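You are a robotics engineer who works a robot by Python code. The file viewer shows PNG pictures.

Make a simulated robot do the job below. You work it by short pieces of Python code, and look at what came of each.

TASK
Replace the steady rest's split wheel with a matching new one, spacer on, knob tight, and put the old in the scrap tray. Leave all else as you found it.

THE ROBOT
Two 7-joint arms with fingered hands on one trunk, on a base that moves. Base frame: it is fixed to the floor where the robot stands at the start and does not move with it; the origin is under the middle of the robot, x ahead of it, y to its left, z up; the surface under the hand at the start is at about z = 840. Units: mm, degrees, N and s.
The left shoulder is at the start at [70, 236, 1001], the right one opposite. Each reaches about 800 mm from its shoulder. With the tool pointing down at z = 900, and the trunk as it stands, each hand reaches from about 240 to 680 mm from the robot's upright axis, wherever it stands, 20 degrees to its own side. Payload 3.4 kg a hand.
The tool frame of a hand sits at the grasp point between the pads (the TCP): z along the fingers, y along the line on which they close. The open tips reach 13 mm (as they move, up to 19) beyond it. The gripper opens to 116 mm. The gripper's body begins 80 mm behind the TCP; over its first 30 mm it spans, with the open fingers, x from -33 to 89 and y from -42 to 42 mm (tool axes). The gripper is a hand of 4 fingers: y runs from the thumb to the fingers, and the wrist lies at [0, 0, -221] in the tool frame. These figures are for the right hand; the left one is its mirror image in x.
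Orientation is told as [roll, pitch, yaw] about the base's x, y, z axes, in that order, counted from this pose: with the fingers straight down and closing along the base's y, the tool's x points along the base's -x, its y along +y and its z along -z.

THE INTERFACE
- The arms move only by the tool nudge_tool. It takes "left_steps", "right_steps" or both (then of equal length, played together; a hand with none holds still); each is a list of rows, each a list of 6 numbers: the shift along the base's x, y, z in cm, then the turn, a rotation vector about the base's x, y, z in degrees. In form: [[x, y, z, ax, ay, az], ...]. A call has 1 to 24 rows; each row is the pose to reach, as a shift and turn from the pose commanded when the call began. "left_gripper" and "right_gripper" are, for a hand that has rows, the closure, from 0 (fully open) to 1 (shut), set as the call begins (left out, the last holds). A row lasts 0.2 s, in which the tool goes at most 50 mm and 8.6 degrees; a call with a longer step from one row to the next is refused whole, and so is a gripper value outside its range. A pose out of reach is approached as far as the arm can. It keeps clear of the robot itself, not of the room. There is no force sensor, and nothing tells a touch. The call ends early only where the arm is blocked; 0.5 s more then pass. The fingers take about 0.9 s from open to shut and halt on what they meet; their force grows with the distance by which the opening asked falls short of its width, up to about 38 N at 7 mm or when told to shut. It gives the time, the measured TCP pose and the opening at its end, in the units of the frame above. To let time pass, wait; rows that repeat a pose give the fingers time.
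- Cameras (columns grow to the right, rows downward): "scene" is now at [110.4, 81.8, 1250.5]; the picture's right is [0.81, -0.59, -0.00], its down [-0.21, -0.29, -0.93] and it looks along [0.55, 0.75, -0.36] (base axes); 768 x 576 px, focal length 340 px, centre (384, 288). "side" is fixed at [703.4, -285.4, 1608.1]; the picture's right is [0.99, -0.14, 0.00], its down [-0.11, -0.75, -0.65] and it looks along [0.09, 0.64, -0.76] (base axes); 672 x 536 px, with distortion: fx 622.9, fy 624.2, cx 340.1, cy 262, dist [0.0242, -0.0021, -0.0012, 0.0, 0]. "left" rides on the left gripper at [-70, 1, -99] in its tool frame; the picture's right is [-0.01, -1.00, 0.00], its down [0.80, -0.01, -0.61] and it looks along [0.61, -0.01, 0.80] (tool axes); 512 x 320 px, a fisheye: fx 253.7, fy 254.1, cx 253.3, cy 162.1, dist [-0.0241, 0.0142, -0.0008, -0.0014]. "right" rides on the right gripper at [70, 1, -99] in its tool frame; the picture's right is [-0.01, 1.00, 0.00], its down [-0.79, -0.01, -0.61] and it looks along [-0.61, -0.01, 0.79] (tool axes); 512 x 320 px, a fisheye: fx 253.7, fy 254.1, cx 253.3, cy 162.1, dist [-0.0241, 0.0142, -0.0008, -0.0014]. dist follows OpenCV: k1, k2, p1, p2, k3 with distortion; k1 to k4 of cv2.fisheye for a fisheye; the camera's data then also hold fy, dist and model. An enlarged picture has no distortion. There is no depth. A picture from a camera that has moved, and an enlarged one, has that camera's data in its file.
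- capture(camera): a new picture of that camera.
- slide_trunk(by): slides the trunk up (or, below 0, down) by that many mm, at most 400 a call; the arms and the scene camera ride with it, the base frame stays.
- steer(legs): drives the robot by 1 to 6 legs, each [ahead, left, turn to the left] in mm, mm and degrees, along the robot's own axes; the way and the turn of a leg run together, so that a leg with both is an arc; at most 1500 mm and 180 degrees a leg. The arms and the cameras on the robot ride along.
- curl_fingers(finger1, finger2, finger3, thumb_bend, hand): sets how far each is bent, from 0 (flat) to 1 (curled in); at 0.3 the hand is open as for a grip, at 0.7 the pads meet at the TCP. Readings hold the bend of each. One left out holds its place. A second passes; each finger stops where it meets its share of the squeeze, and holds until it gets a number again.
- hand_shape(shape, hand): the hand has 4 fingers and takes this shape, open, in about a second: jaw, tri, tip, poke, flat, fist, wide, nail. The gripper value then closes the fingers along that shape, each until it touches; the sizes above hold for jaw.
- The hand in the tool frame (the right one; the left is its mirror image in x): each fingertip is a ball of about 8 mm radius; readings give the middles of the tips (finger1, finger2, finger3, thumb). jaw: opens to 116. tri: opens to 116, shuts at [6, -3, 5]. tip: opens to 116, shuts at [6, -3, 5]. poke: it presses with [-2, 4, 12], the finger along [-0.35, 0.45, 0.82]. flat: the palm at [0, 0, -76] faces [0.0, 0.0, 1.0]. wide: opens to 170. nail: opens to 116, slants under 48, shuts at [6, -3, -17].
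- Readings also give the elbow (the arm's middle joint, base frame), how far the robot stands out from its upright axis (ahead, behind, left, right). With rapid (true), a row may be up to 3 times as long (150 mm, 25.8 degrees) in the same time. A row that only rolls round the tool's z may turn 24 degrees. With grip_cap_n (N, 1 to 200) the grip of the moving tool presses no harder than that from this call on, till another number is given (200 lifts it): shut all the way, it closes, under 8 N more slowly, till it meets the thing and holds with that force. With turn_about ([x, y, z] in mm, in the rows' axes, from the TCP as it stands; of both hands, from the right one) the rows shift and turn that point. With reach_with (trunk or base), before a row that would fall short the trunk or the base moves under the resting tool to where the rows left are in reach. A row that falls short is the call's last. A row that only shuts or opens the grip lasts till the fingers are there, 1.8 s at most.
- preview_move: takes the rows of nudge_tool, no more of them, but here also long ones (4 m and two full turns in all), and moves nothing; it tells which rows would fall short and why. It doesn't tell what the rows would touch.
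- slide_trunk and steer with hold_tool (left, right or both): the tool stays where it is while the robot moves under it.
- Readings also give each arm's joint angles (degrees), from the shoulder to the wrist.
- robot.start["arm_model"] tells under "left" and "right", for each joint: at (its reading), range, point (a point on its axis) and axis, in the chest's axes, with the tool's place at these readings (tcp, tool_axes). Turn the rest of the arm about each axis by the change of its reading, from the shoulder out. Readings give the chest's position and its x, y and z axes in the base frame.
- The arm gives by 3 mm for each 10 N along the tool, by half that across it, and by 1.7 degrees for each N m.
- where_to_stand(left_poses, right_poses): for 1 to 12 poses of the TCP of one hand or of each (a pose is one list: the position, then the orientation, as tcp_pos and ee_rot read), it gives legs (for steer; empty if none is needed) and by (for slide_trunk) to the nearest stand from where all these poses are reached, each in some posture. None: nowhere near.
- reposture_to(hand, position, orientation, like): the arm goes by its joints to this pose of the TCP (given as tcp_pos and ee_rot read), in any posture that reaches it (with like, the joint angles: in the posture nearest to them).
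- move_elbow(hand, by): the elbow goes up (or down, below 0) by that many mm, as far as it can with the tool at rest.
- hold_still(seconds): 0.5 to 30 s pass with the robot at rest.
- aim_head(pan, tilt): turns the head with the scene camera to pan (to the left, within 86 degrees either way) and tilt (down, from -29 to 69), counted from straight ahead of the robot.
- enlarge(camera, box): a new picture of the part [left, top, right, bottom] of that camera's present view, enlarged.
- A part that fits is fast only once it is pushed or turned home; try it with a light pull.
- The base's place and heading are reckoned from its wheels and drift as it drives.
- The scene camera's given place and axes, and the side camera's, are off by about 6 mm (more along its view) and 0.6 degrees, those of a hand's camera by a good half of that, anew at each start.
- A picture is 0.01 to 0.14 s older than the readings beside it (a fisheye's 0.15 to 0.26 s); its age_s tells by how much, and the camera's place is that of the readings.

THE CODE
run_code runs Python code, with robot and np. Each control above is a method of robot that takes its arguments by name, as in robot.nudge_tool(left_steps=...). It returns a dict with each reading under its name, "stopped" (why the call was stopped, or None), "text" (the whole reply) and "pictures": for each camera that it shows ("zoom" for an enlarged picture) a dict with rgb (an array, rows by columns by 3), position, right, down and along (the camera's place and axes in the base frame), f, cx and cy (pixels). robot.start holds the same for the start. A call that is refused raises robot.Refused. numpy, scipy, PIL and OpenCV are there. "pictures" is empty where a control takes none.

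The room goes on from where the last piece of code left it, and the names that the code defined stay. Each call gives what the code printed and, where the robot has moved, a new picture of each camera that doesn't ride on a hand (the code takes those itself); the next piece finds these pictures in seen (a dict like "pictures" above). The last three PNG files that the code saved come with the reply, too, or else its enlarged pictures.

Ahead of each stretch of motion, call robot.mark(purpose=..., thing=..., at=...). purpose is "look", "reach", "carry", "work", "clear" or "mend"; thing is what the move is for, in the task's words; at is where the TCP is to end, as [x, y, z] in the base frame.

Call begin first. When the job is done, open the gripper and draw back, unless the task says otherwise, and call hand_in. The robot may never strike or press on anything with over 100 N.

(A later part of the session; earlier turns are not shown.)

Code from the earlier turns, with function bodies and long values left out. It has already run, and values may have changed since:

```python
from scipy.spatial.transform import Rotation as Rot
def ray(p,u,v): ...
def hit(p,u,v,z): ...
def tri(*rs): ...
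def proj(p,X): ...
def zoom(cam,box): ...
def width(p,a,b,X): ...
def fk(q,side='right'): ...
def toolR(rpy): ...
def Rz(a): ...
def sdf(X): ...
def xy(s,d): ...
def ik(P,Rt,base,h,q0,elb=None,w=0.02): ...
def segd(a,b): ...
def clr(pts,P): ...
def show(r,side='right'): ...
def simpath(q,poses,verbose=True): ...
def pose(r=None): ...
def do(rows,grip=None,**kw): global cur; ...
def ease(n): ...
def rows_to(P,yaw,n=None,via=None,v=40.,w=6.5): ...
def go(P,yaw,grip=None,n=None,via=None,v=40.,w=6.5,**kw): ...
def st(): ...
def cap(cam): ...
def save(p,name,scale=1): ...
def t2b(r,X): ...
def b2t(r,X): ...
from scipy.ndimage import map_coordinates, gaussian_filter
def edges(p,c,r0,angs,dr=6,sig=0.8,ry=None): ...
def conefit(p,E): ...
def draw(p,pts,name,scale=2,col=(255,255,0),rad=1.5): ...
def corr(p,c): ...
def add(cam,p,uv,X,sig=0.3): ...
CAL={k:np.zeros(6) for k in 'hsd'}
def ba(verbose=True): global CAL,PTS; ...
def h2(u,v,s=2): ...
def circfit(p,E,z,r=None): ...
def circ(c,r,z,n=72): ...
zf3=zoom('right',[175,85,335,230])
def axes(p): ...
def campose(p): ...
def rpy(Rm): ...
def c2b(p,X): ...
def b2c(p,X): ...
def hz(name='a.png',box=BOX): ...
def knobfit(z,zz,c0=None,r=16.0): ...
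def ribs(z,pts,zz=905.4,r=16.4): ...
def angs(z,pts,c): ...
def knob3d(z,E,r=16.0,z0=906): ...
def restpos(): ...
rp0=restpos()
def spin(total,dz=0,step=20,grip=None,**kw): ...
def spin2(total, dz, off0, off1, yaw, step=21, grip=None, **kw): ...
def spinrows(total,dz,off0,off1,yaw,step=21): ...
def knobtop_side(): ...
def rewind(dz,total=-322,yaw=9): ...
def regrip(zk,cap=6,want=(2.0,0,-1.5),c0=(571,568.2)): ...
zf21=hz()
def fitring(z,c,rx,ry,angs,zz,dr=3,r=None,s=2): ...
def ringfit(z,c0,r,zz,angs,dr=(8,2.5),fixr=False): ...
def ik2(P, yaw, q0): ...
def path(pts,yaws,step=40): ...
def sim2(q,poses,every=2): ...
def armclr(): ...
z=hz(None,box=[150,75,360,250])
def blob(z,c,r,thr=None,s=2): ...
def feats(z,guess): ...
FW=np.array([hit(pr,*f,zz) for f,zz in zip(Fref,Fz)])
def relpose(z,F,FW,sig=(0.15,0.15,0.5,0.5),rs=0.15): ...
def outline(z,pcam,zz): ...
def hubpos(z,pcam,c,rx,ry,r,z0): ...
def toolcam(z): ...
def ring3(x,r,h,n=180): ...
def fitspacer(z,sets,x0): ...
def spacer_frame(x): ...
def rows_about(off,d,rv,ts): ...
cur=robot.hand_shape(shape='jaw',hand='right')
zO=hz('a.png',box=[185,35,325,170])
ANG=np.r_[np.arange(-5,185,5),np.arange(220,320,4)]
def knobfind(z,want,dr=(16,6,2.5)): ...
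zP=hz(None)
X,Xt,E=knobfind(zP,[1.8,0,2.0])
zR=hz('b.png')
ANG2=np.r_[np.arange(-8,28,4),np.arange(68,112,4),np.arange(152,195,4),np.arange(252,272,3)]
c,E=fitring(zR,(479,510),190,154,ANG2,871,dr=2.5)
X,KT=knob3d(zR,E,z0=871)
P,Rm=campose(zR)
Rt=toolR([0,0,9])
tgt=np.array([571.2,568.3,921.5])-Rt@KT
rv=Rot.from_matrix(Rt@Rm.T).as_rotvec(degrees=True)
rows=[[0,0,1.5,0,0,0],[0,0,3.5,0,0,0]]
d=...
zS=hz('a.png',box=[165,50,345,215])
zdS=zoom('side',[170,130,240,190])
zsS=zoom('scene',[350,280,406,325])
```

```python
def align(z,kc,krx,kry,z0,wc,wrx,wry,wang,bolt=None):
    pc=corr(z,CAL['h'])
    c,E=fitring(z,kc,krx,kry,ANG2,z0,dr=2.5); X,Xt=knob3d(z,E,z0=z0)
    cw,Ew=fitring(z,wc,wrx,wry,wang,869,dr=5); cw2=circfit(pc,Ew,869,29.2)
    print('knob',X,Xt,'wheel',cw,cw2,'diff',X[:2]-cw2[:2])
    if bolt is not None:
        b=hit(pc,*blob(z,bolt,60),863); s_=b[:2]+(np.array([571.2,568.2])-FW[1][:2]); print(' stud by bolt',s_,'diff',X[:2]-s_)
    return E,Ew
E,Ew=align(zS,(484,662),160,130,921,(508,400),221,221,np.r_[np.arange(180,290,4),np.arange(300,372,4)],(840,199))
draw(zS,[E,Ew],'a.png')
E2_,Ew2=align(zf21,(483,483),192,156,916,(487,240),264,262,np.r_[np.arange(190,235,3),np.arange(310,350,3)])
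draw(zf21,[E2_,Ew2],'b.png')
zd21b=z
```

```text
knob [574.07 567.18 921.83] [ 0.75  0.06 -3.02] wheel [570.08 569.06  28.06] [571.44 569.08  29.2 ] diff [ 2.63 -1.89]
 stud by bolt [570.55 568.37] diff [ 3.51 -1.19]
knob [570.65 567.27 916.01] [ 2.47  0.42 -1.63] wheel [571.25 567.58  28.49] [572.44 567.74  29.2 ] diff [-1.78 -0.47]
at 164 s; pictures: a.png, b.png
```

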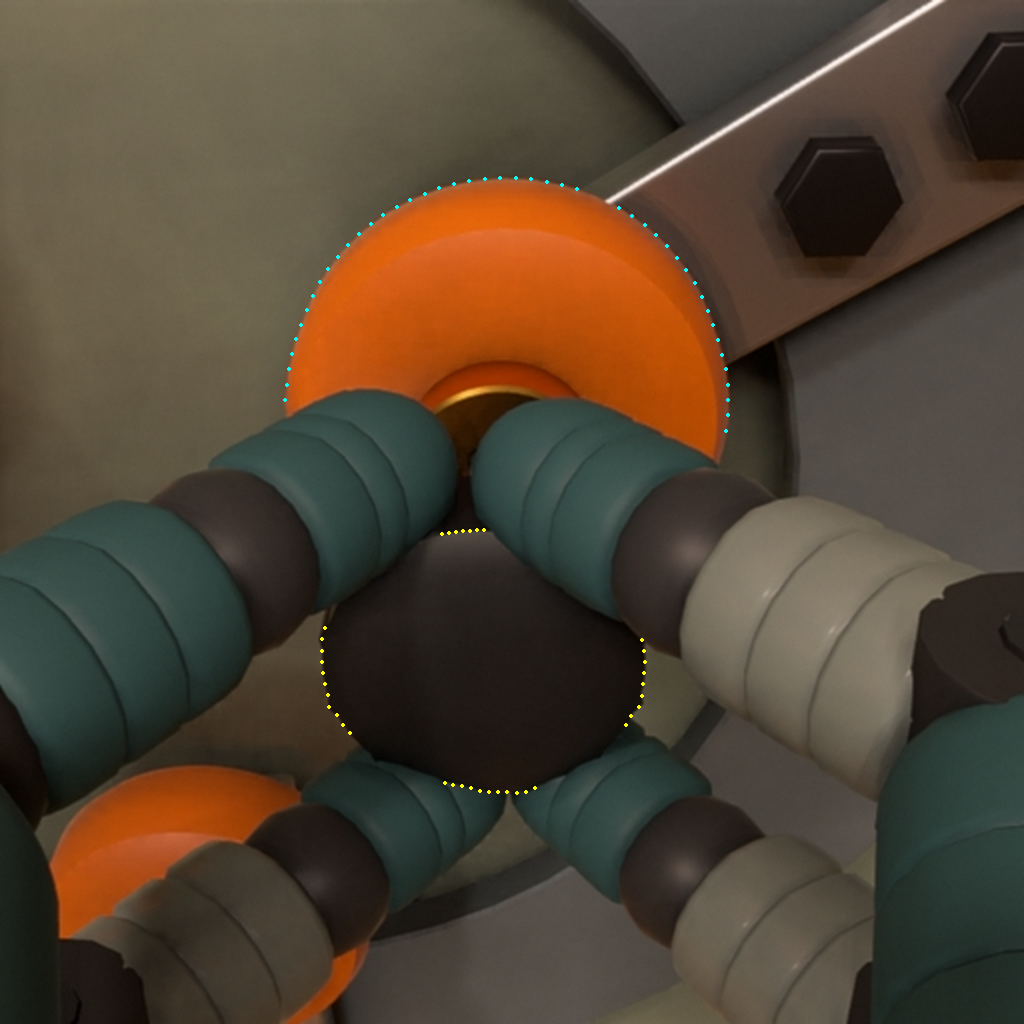

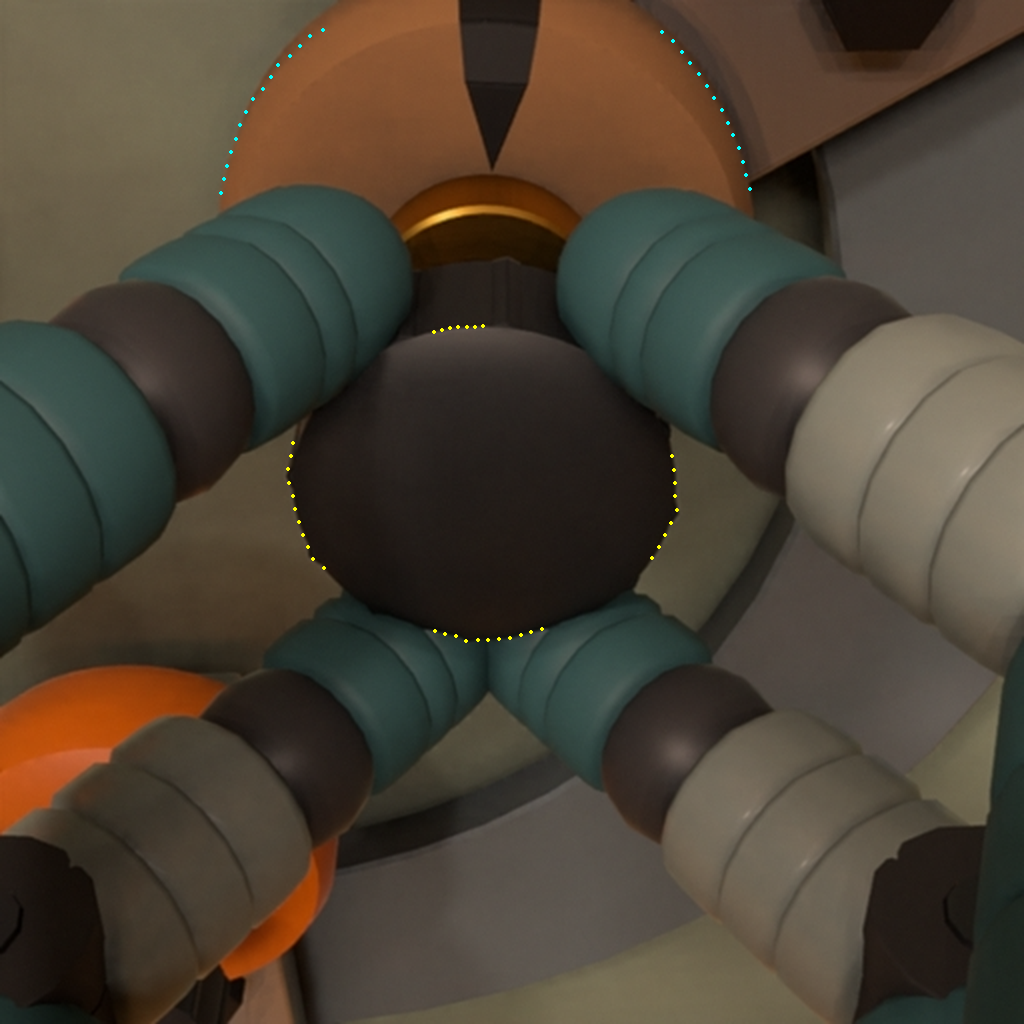

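```python
do([[-0.2,0.08,0,0.1,0.1,0],[-0.33,0.13,-0.1,0.2,0.2,0],[-0.33,0.13,-0.3,0.2,0.2,0]]); st()
zT=hz(None,box=[165,50,345,215]); P,Rm=campose(zT)
uv=proj(corr(zT,CAL['h']),circ((571,568.5),28.3,869)); lo,hi=uv.min(0),uv.max(0); wc=(lo+hi)+0.5; print(wc,(hi-lo))
pc=corr(zT,CAL['h']); b=proj(pc,[[FW[1][0],FW[1][1],863]])[0]*2
Eb=edges(zT,b/2,30,np.arange(0,360,4),dr=12); bc=Eb.mean(0)*2
E,Ew=align(zT,(484,662),160,130,919,(wc[0],wc[1]),221,221,np.r_[np.arange(185,290,4),np.arange(300,365,4)],tuple(bc)); draw(zT,[E,Ew,bc/2],'a.png')
```

```text
t 165.1 None tcp [571.7, 568.5, 915.1] [-0.1, 0.0, 8.8] w 7.4 q [98.9, 75.1, -116.0, 97.3, -89.9, 72.4, -159.2] elb [692.6, 301.9, 1228.4] elb-board 122 chest [223.7, 68.9, 1227.2]
campose [571.71 569.85 915.29] [-0.08  0.09  8.91]
[476.94 421.57] [219.97 201.6 ]
knob [571.11 569.81 918.05] [ 0.6   0.05 -2.76] wheel [569.41 569.38  27.87] [570.98 569.39  29.2 ] diff [0.13 0.42]
 stud by bolt [570.39 568.9 ] diff [0.72 0.91]
at 165 s; pictures: scene, side, a.png
```

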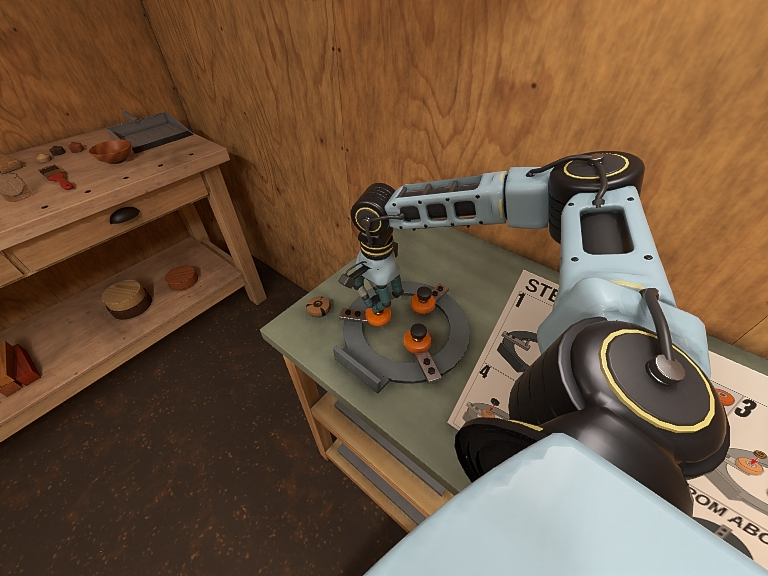

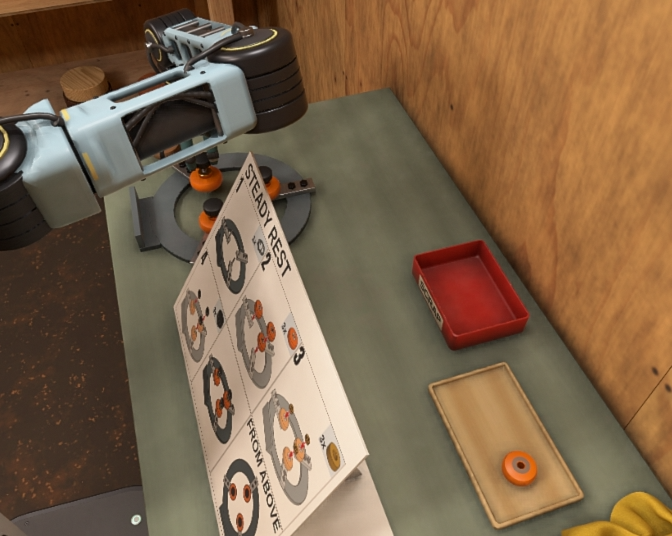

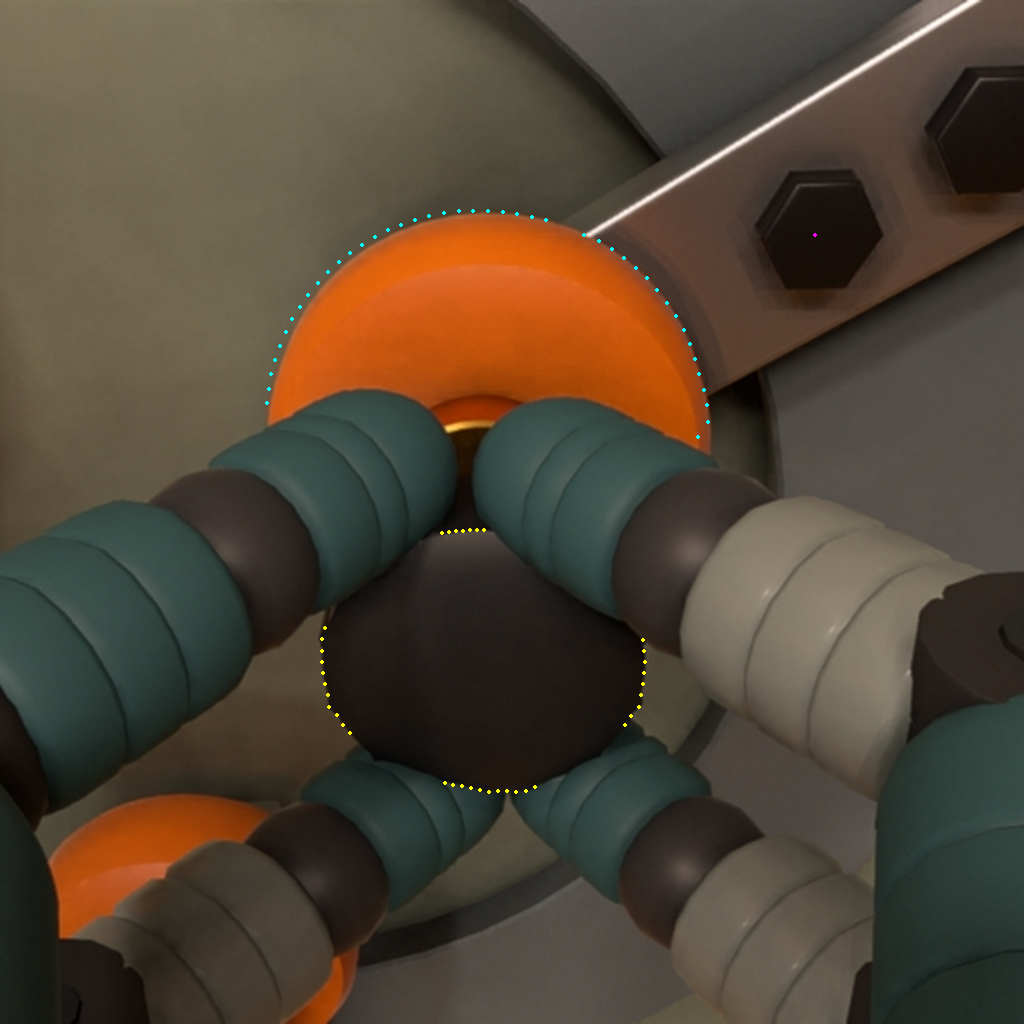

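```python
robot.mark(purpose='work',thing='knob',at=[571.5,568.5,905])
do([[-0.07,-0.06,z/10,0,0,0] for z in (-1.5,-3.5,-5.5,-7.5)]); st()
zU=hz('a.png')
t,z=knobtop_side(); print('top row',t); save(z,'c.png')
```

```text
t 166.3 None tcp [571.1, 568.4, 908.9] [0.0, 0.0, 8.8] w 7.2 q [98.2, 74.9, -116.2, 97.2, -90.2, 71.5, -158.9] elb [686.7, 305.9, 1228.6] elb-board 122 chest [224.0, 70.3, 1226.6]
campose [570.89 568.75 908.46] [0.01 0.03 8.87]
top row 129.12426993300937
at 166 s; pictures: scene, side, a.png, c.png
```

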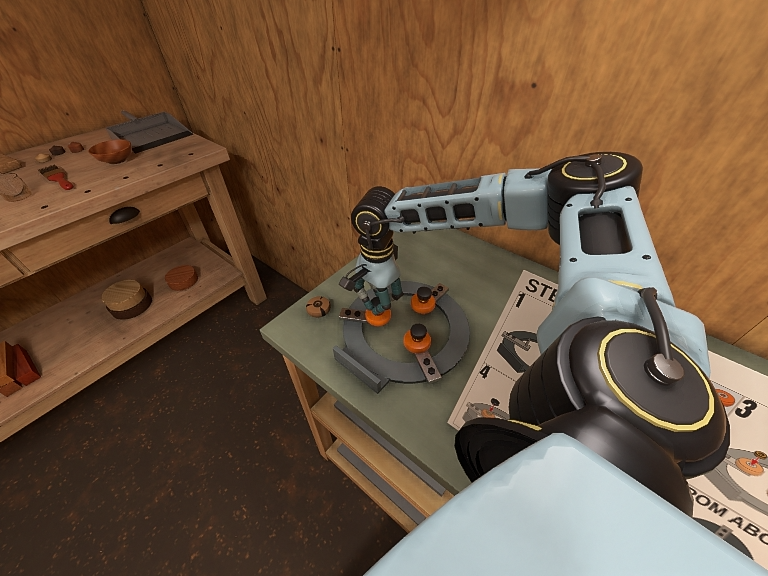

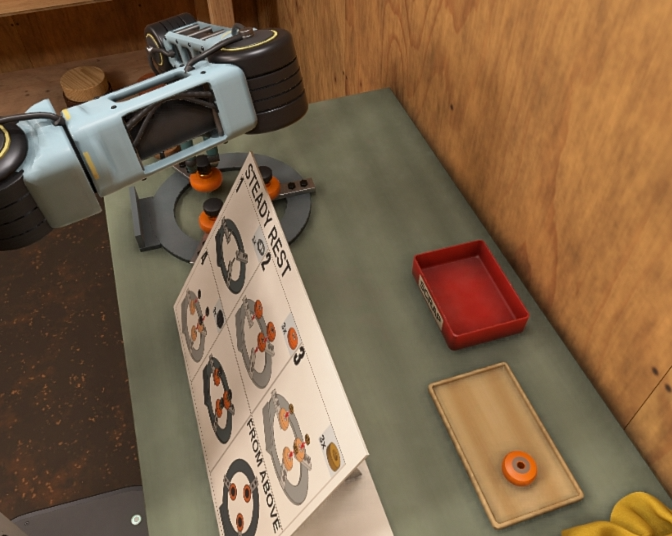

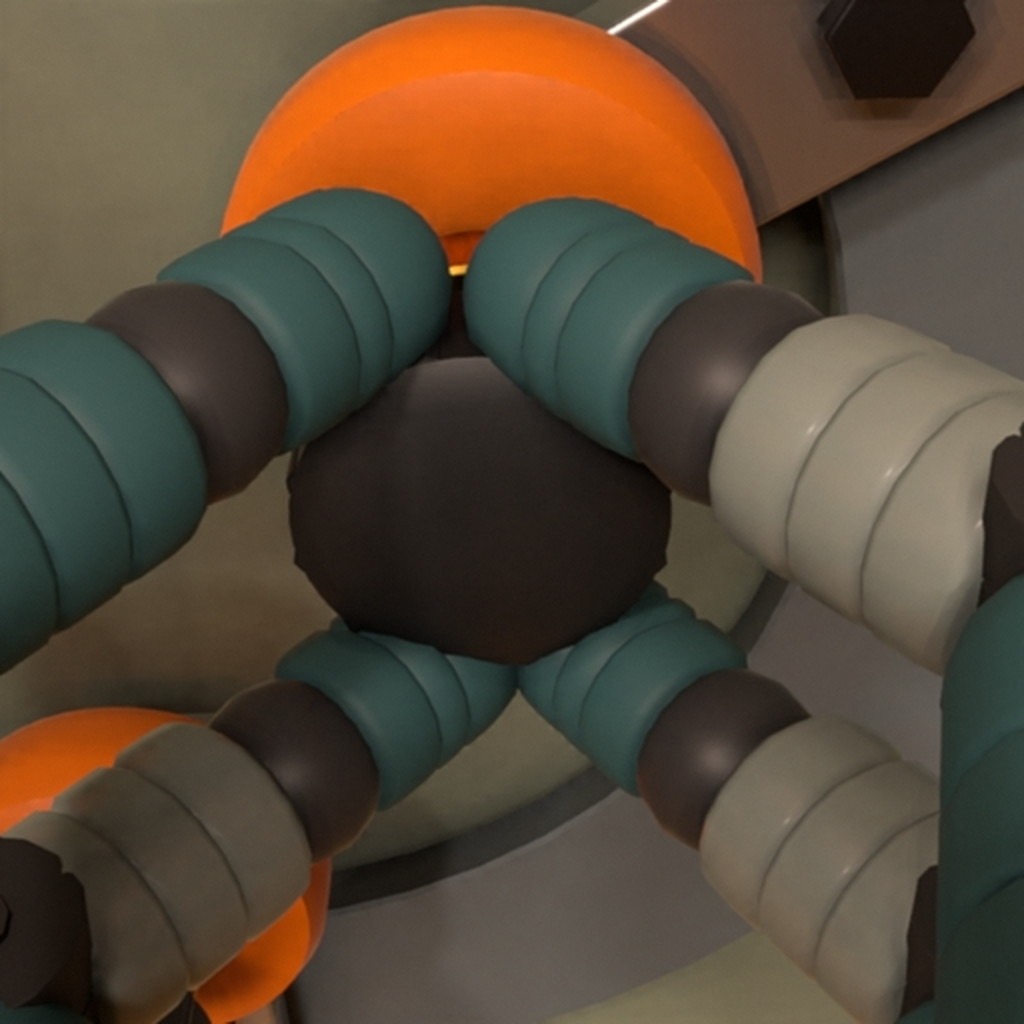

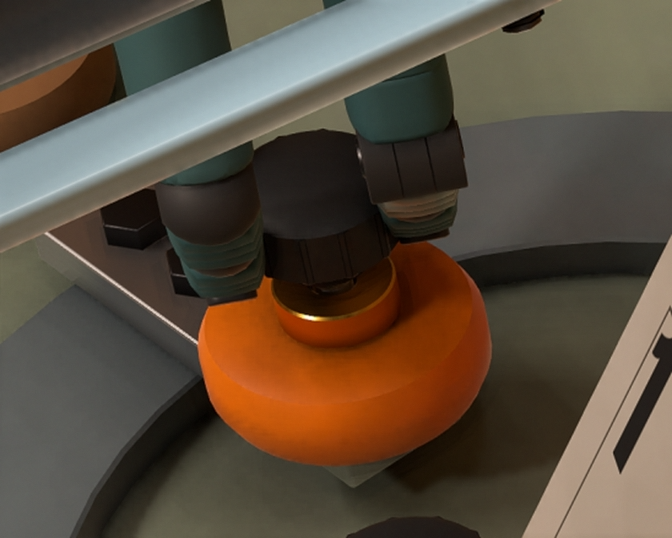

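```python
do(spinrows(-322,-2.4,(0,0),(0,0),9)); st(); print(cur['right_fingertips'])
def knobtop2():
    z=zoom('side',[170,140,240,200]); g=z['rgb'].astype(float); out=[]
    for x0 in (296,308,320,332):
        col=g[115:175,x0:x0+8].mean((1,2)); gr=-np.diff(gaussian_filter(col,1)); i=gr.argmax(); out.append(round(115+i+0.5+(0.5*(gr[i-1]-gr[i+1])/(gr[i-1]-2*gr[i]+gr[i+1]) if 0<i<len(gr)-1 else 0),1))
    return out,z
t,z=knobtop2(); print(t,restpos().ravel()); save(z,'c.png')
zV=hz('a.png')
```

```text
t 170.6 None tcp [570.2, 568.3, 906.4] [-0.2, -0.2, 46.8] w 7.1 q [97.9, 74.9, -116.1, 97.3, -90.6, 71.4, 163.2] elb [687.9, 299.6, 1227.7] elb-board 121 chest [222.8, 70.8, 1225.3]
[[18.5, 5.5, 1.8], [-18.7, 9.6, 4.4], [-18.5, -3.9, 2.1], [18.6, -9.5, 3.1]]
[np.float64(120.0), np.float64(115.5), np.float64(170.1), np.float64(172.8)] [ 12.97 -10.11   9.14   0.13]
campose [572.29 568.36 907.13] [-0.15 -0.26 46.89]
at 171 s; pictures: scene, side, c.png, a.png
```

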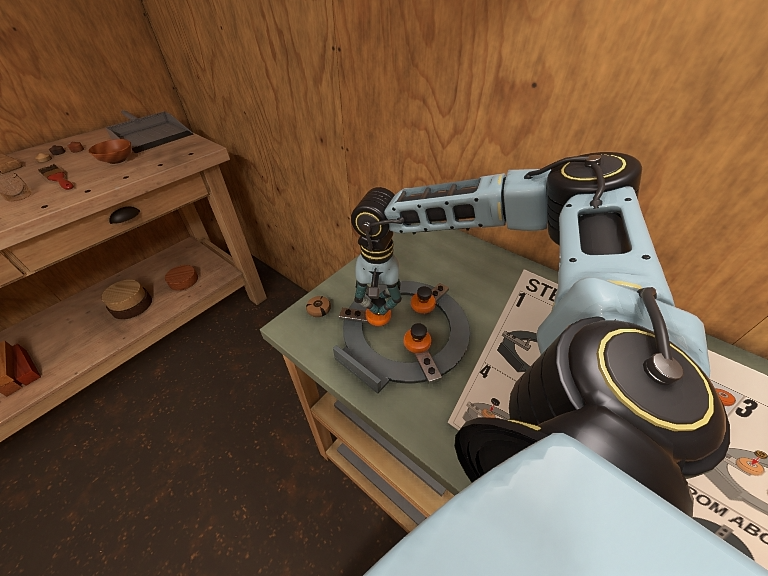

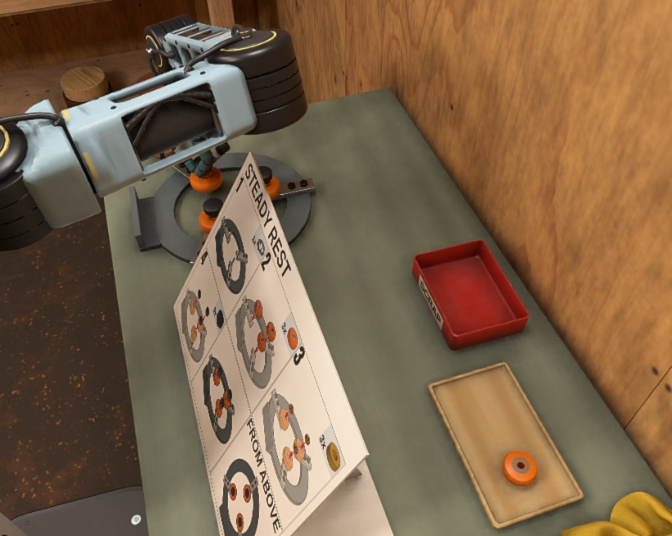

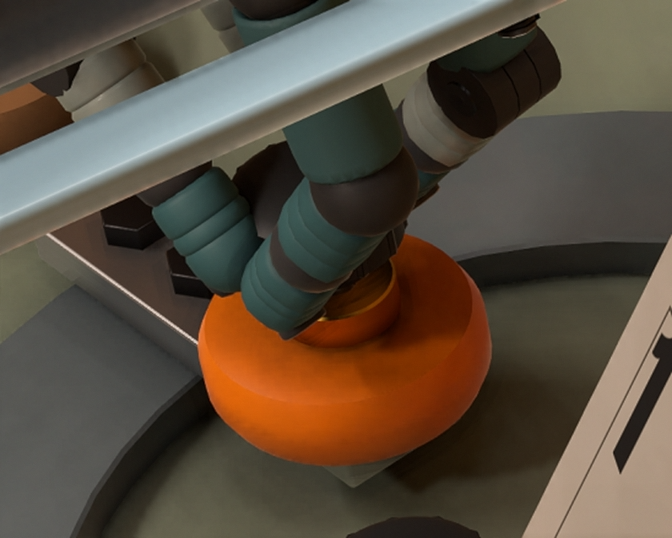

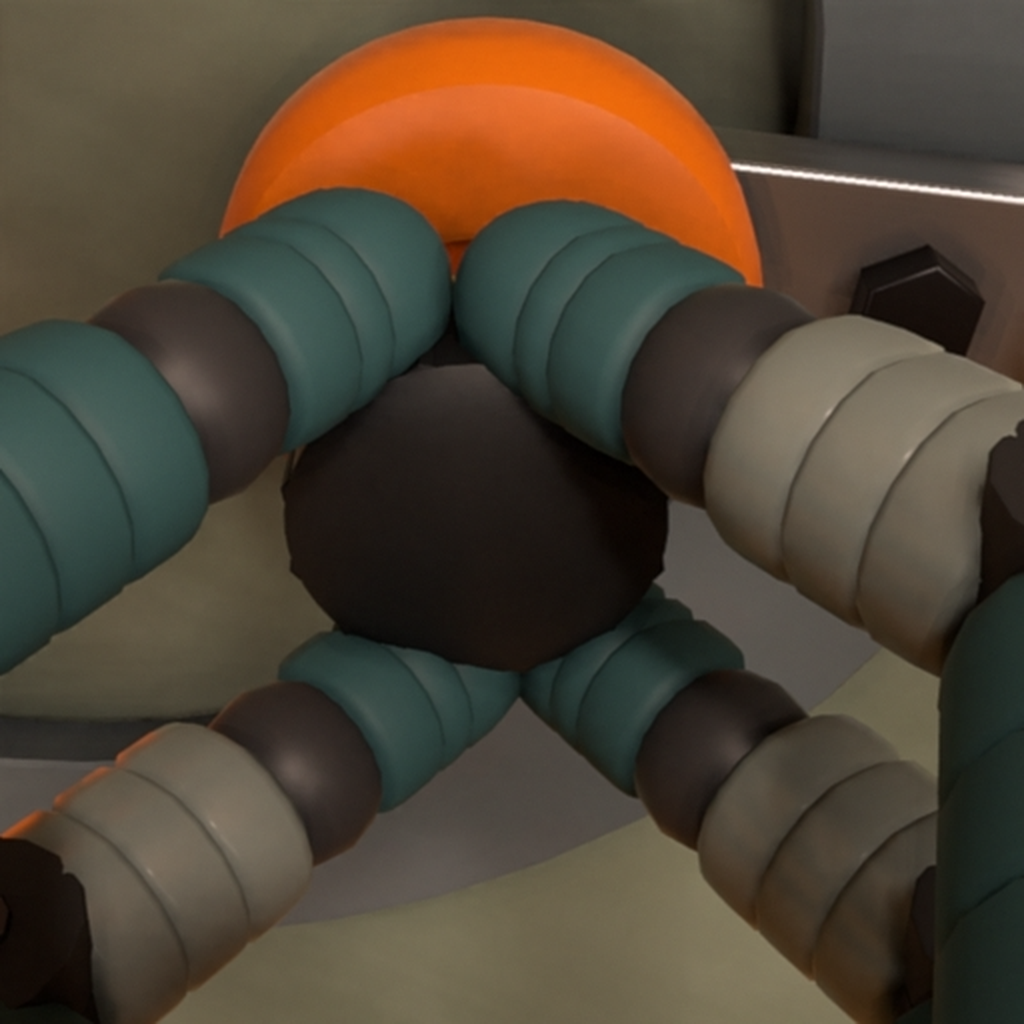

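```python
cur=robot.curl_fingers(hand='right',finger1=0.59,finger3=0.59); print(cur['right_fingertips'])
cur=robot.curl_fingers(hand='right',finger2=0.59,thumb_bend=0.59); st(); print(cur['right_fingertips'],restpos().ravel())
OFF=(1.8,0)
do(spinrows(322,2.0,(0,0),OFF,47,23)); st()
t,z=knobtop2(); print([float(x) for x in t],knobtop_side()[0]); save(z,'c.png')
zW=hz(None); X,Xt,E=knobfind(zW,[2,0,-1.5]); print(X,Xt); draw(zW,[E],'a.png')
```

```text
[[18.7, 6.2, 0.7], [-18.7, 9.6, 4.4], [-18.7, -4.5, 1.1], [19.7, -8.2, 2.8]]
t 172.8 None tcp [569.1, 567.8, 907.3] [-0.3, -0.3, 47.0] w 15.6 q [97.8, 74.7, -116.1, 97.2, -90.6, 71.4, 163.4] elb [688.1, 303.5, 1229.3] elb-board 122 chest [222.7, 70.7, 1225.3]
[[19.8, 9.2, 2.0], [-18.0, 14.6, 2.0], [-19.2, -6.9, 0.8], [20.2, -20.4, 3.7]] [ 12.97 -10.11   9.14   0.13]
t 177.2 None tcp [571.5, 568.1, 908.2] [-0.2, -0.1, 9.1] w 32.3 q [95.5, 75.2, -113.5, 97.1, -90.9, 71.9, -159.3] elb [690.3, 301.1, 1226.8] elb-board 120 chest [224.2, 70.2, 1227.3]
[136.7, 135.0, 133.2, 134.9] 133.75418967323702
campose [572.59 567.35 908.15] [-0.04 -0.04  9.09]
[571.7  568.39 911.27] [ 0.72  1.16 -3.12]
at 177 s; pictures: scene, side, c.png, a.png
```

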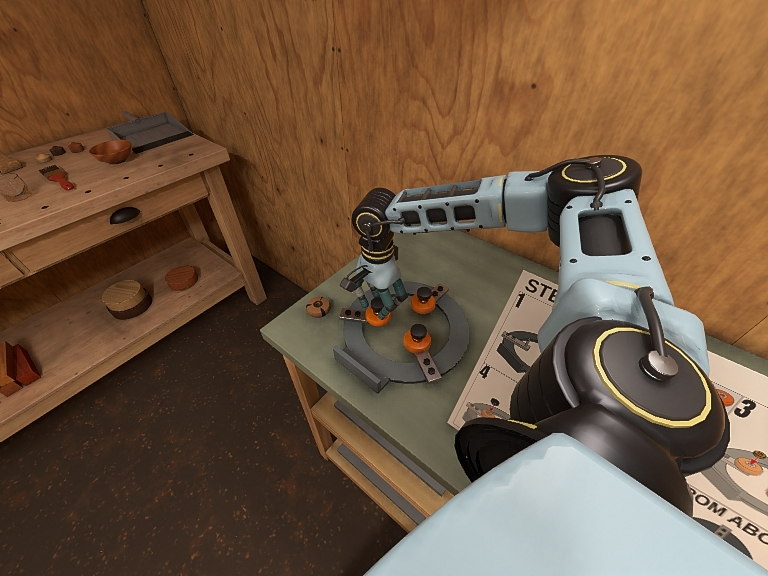

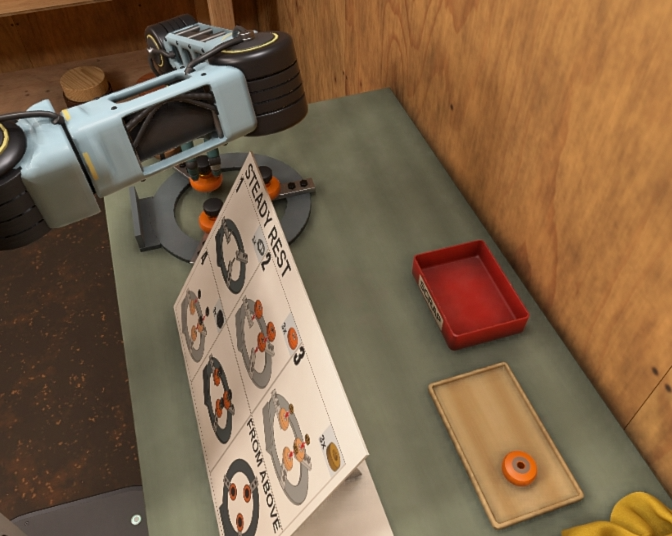

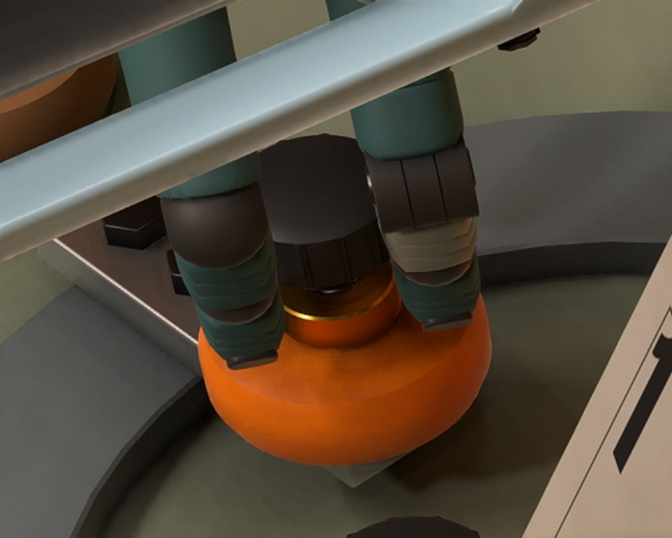

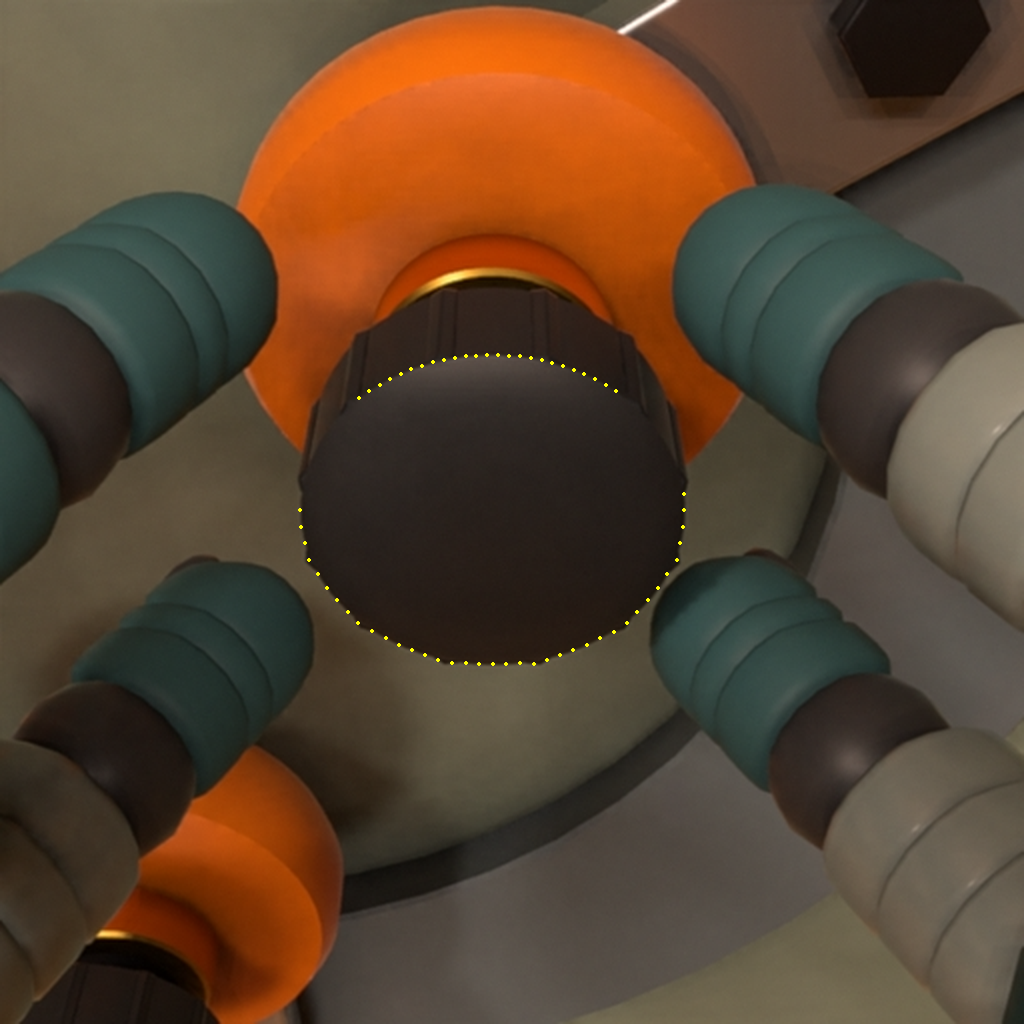

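```python
OFF=(1.8,0)
def regrip2(cap=6,want=(2.2,0,-1.5),pre=None):
    if pre is None:
        z=hz(None); X,Xt,E=knobfind(z,want)
    else: z,X,Xt=pre
    P,Rm=campose(z); d=Rm@(Xt-np.array(want)); print(' knob',X,Xt,'corr',d)
    d=np.clip(d,-2,2); d[np.abs(d)<0.6]=0
    do([list(d/10)+[0,0,0]]*2,grip=1.0,grip_cap_n=cap); print(' tips',cur['right_fingertips'])
def rewind2(total,yaw,dz=0):
    do([[0,0,0,0,0,0]]*3+spinrows(total,dz,OFF,OFF,yaw,23),grip=1-33/116,grip_cap_n=12)
last=133.75; pre=(zW,X,Xt)
for i in range(3):
    regrip2(pre=pre); pre=None
    do(spinrows(-322,-1.6,OFF,OFF,9)); st(); print(' tips',cur['right_fingertips'])
    rp=restpos()
    if np.abs(rp-rp0).max()>2: print('rest moved',rp); break
    rewind2(322,47); st()
    t,z=knobtop_side(); rp=restpos(); print('top row',t,'sank px',t-last,rp.ravel())
    if t-last<3.2 or np.abs(rp-rp0).max()>2: break
    last=t
save(z,'c.png'); zW=hz('a.png')
```

```text
knob [571.7  568.39 911.27] [ 0.72  1.16 -3.12] corr [1.28 1.38 1.62]
 tips [[18.8, 15.9, 4.2], [-19.7, 11.8, 4.3], [-19.0, -11.6, 5.1], [19.3, -15.4, 4.9]]
t 182.7 None tcp [571.6, 569.9, 907.9] [-0.1, 0.1, 46.8] w 11.3 q [96.7, 74.3, -115.1, 96.1, -90.1, 71.4, 162.6] elb [684.9, 305.4, 1228.4] elb-board 121 chest [224.6, 69.8, 1227.4]
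 tips [[19.7, 12.6, 4.1], [-18.4, 7.7, 2.7], [-19.1, -7.5, 3.7], [19.0, -12.8, 3.4]]
t 188.1 None tcp [572.5, 569.8, 908.5] [0.0, 0.1, 9.2] w 33.1 q [97.3, 75.0, -115.1, 96.6, -90.2, 71.8, -160.0] elb [688.8, 304.2, 1224.4] elb-board 118 chest [223.9, 70.1, 1225.0]
top row 138.82914302456246 sank px 5.079143024562455 [ 12.97 -10.11   9.14   0.13]
campose [573.85 569.82 907.31] [0.01 0.08 9.27]
 knob [571.19 569.19 908.65] [ 2.72 -0.2  -1.34] corr [-0.48 -0.28 -0.16]
 tips [[18.9, 17.3, 4.7], [-18.7, 6.1, 4.7], [-18.9, -8.1, 4.3], [19.3, -18.4, 5.3]]
t 194.2 None tcp [572.0, 570.5, 905.8] [-0.1, -0.1, 46.9] w 10.6 q [96.8, 74.5, -115.0, 96.3, -90.3, 71.5, 162.5] elb [685.1, 303.7, 1226.4] elb-board 119 chest [223.5, 70.6, 1225.3]
 tips [[18.9, 14.3, 3.6], [-19.2, 5.5, 4.4], [-18.8, -7.0, 3.8], [19.3, -14.4, 3.6]]
t 199.6 None tcp [573.2, 567.4, 906.3] [-0.1, 0.0, 9.1] w 34.7 q [97.5, 75.0, -115.8, 96.8, -90.2, 71.3, -159.7] elb [689.2, 304.4, 1224.8] elb-board 118 chest [223.9, 70.0, 1225.2]
top row 142.53428864863247 sank px 3.7051456240700134 [ 12.97 -10.11   9.14   0.13]
campose [573.4  567.94 905.9 ] [-0.04  0.08  9.03]
 knob [570.77 568.67 908.84] [ 2.48  1.13 -2.94] corr [-0.45  1.07  1.44]
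 tips [[18.9, 16.0, 4.3], [-19.3, 15.1, 4.1], [-18.8, -16.4, 3.7], [18.8, -16.9, 4.5]]
t 205.1 None tcp [571.2, 571.8, 906.9] [-0.2, 0.1, 47.2] w 11.6 q [96.4, 74.0, -115.0, 95.7, -90.1, 71.3, 162.1] elb [685.0, 305.7, 1227.8] elb-board 121 chest [223.9, 69.9, 1227.2]
 tips [[18.9, 13.8, 4.5], [-18.7, 6.9, 4.2], [-19.1, -4.8, 3.8], [19.0, -15.7, 3.1]]
t 210.5 None tcp [574.3, 570.9, 906.5] [0.0, 0.0, 9.3] w 33.8 q [95.8, 74.8, -113.9, 96.1, -90.4, 71.6, -160.1] elb [690.1, 302.8, 1224.5] elb-board 118 chest [223.6, 70.7, 1225.8]
top row 147.32440355152158 sank px 4.7901149028891155 [ 12.97 -10.11   9.14   0.13]
campose [574.83 569.84 903.49] [-0.03  0.09  9.25]
at 211 s; pictures: scene, side, c.png, a.png
```

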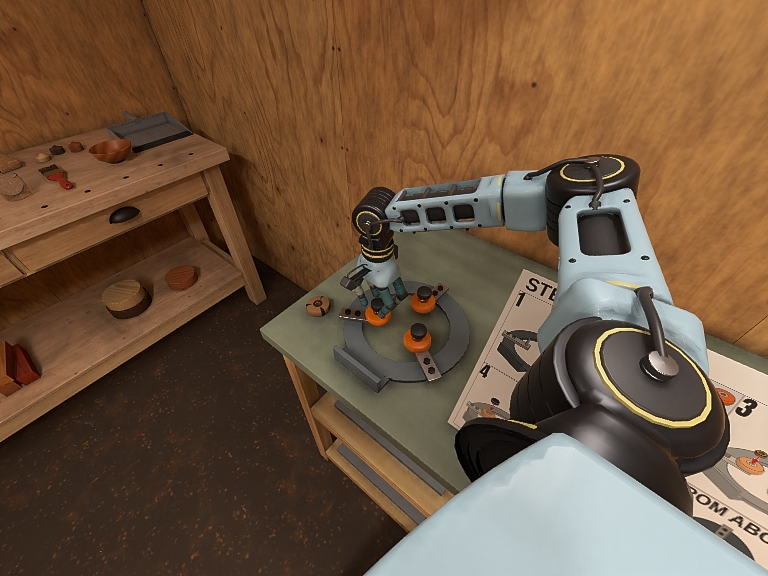

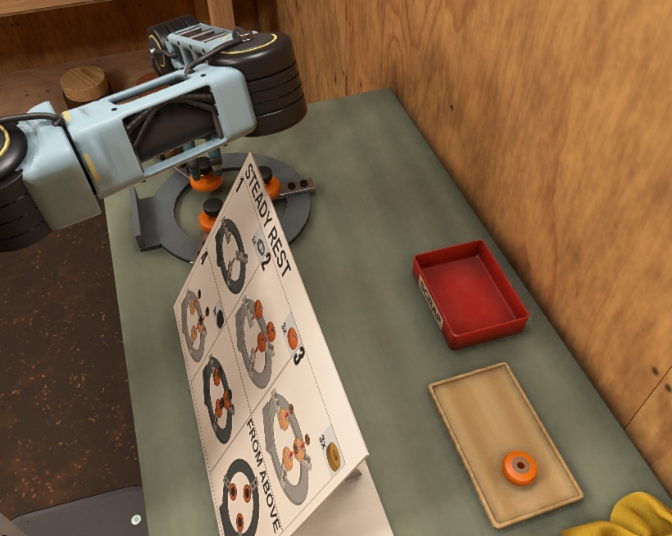

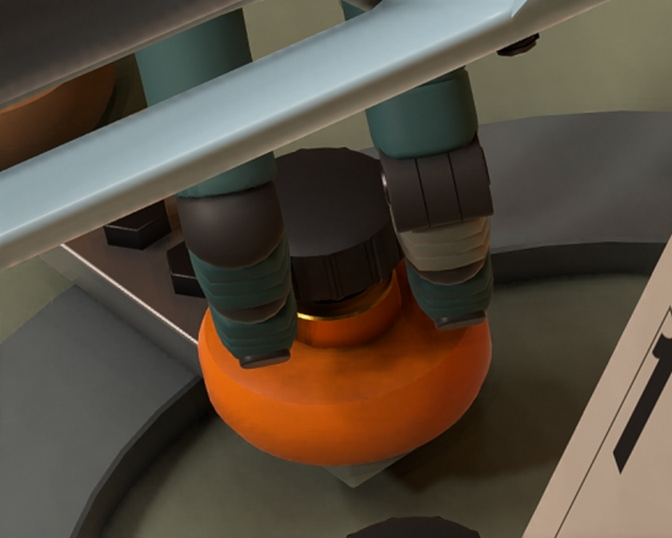

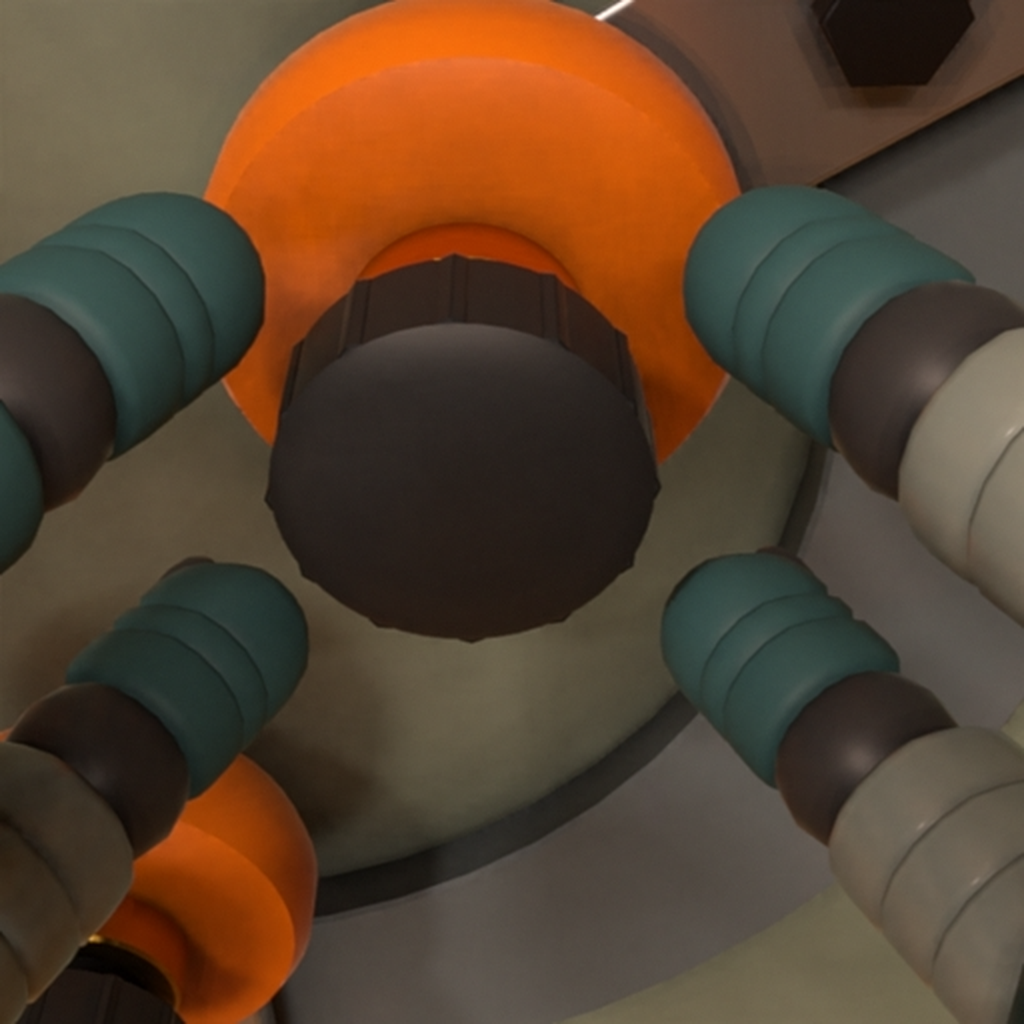

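```python
def ribphase(z,guess=(2.2,0,-1.5),arcs=((-12,25),(62,118),(155,192))):
    pc=corr(z,CAL['h']); X=c2b(z,guess)[0]; c0=X[:2]
    an=np.concatenate([np.arange(a,b,1.0) for a,b in arcs])
    for d_ in (12,4):
        uv=proj(pc,circ(c0,16,X[2])); lo,hi=uv.min(0),uv.max(0)
        E=edges(z,(lo+hi)/2,(hi-lo)[0]/2,an,dr=d_,ry=(hi-lo)[1]/2,sig=0.6)
        c=circfit(pc,E,X[2]); c0=c[:2]
    W=np.array([hit(pc,*e,X[2])[:2] for e in E])-c0; a=np.arctan2(W[:,1],W[:,0]); rr=np.linalg.norm(W,axis=1)-c[2]
    ok=np.abs(rr)<0.7; h=(rr[ok]-rr[ok].mean())@np.exp(12j*a[ok])/ok.sum()
    ph=np.degrees(np.angle(h))/12%30; yaw=rpy(campose(z)[1])[2]
    return round(ph,1),round((ph-yaw)%30,1),round(abs(h),3),int(ok.sum())
print('check start',ribphase(zf3,(-1.5,1.4,-0.8)),'now',ribphase(zW))
X,Xt,E=knobfind(zW,(2.2,0,-1.5)); regrip2(pre=(zW,X,Xt))
z=hz(None); print('gripped',ribphase(z))
yaw=9
do(spinrows(-140,-0.7,OFF,OFF,yaw)); yaw-=140; st(); z=hz(None); ph=ribphase(z); print(ph,cur['right_fingertips'],restpos().ravel())
for i in range(8):
    do(spinrows(-20,-0.08,OFF,OFF,yaw)); yaw-=20
    z=hz(None); p2=ribphase(z); rp=restpos(); print(yaw,cur['right_ee_rot'],p2,cur['right_fingertips'],rp.ravel())
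    slip=(p2[1]-ph[1]+5)%30-5; ph=p2
    if slip>6 or np.abs(rp-rp0).max()>1.5: break
save(z,'a.png',2); st()
```

```text
check start (np.float64(14.4), np.float64(27.5), np.float64(0.053), 127) now (np.float64(11.2), np.float64(1.9), np.float64(0.056), 130)
 knob [572.05 568.02 905.71] [ 3.04 -1.34 -2.22] corr [-0.61 -1.46  0.72]
 tips [[19.0, 15.6, 3.7], [-19.5, 11.7, 4.2], [-18.9, -14.7, 4.5], [19.3, -16.0, 5.4]]
campose [572.58 569.66 906.93] [-0.03  0.14  9.12]
gripped (np.float64(10.9), np.float64(1.8), np.float64(0.064), 130)
t 213.9 None tcp [569.5, 565.4, 905.9] [0.2, -0.1, -131.2] w 11.4 q [97.4, 74.5, -116.1, 97.0, -90.3, 71.2, -18.7] elb [690.2, 302.9, 1224.6] elb-board 118 chest [223.4, 69.1, 1225.2]
campose [569.68 566.71 904.84] [   0.22   -0.12 -131.21]
(np.float64(21.5), np.float64(2.7), np.float64(0.079), 113) [[18.9, 14.2, 3.7], [-18.5, 4.9, 3.8], [-18.8, -5.8, 4.1], [19.3, -14.8, 4.0]] [ 12.97 -10.11   9.14   0.13]
campose [568.83 566.55 903.35] [   0.33    0.04 -151.07]
-151 [0.3, 0.0, -151.2] (np.float64(29.5), np.float64(0.6), np.float64(0.104), 114) [[18.9, 14.2, 3.7], [-18.5, 4.9, 3.8], [-18.8, -5.8, 4.1], [19.3, -14.8, 4.0]] [ 12.97 -10.11   9.14   0.13]
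campose [568.46 567.16 903.96] [   0.08    0.2  -170.88]
-171 [0.1, 0.2, -170.9] (np.float64(10.4), np.float64(1.3), np.float64(0.059), 125) [[18.9, 14.2, 3.7], [-18.5, 4.9, 3.8], [-18.8, -5.8, 4.1], [19.3, -16.2, 3.8]] [ 12.97 -10.11   9.14   0.13]
campose [568.78 567.59 904.34] [  0.25   0.29 169.16]
-191 [0.2, 0.2, 169.1] (np.float64(21.4), np.float64(2.3), np.float64(0.057), 124) [[18.9, 14.2, 3.7], [-18.5, 4.9, 3.8], [-18.8, -5.8, 4.1], [18.9, -14.8, 3.9]] [ 12.97 -10.11   9.14   0.13]
campose [567.74 568.44 905.43] [  0.37   0.38 149.57]
-211 [0.4, 0.1, 149.5] (np.float64(9.9), np.float64(10.4), np.float64(0.072), 124) [[18.7, 12.9, 3.4], [-19.1, 7.3, 5.0], [-19.4, -5.5, 3.3], [19.2, -16.4, 4.2]] [ 12.97 -10.11   9.14   0.13]
t 218.8 None tcp [568.1, 569.2, 906.0] [0.4, 0.1, 149.5] w 10.7 q [97.9, 74.1, -116.4, 96.7, -89.9, 71.4, 60.5] elb [687.2, 306.5, 1227.4] elb-board 120 chest [223.8, 69.5, 1223.5]
at 219 s; pictures: scene, side, a.png
```

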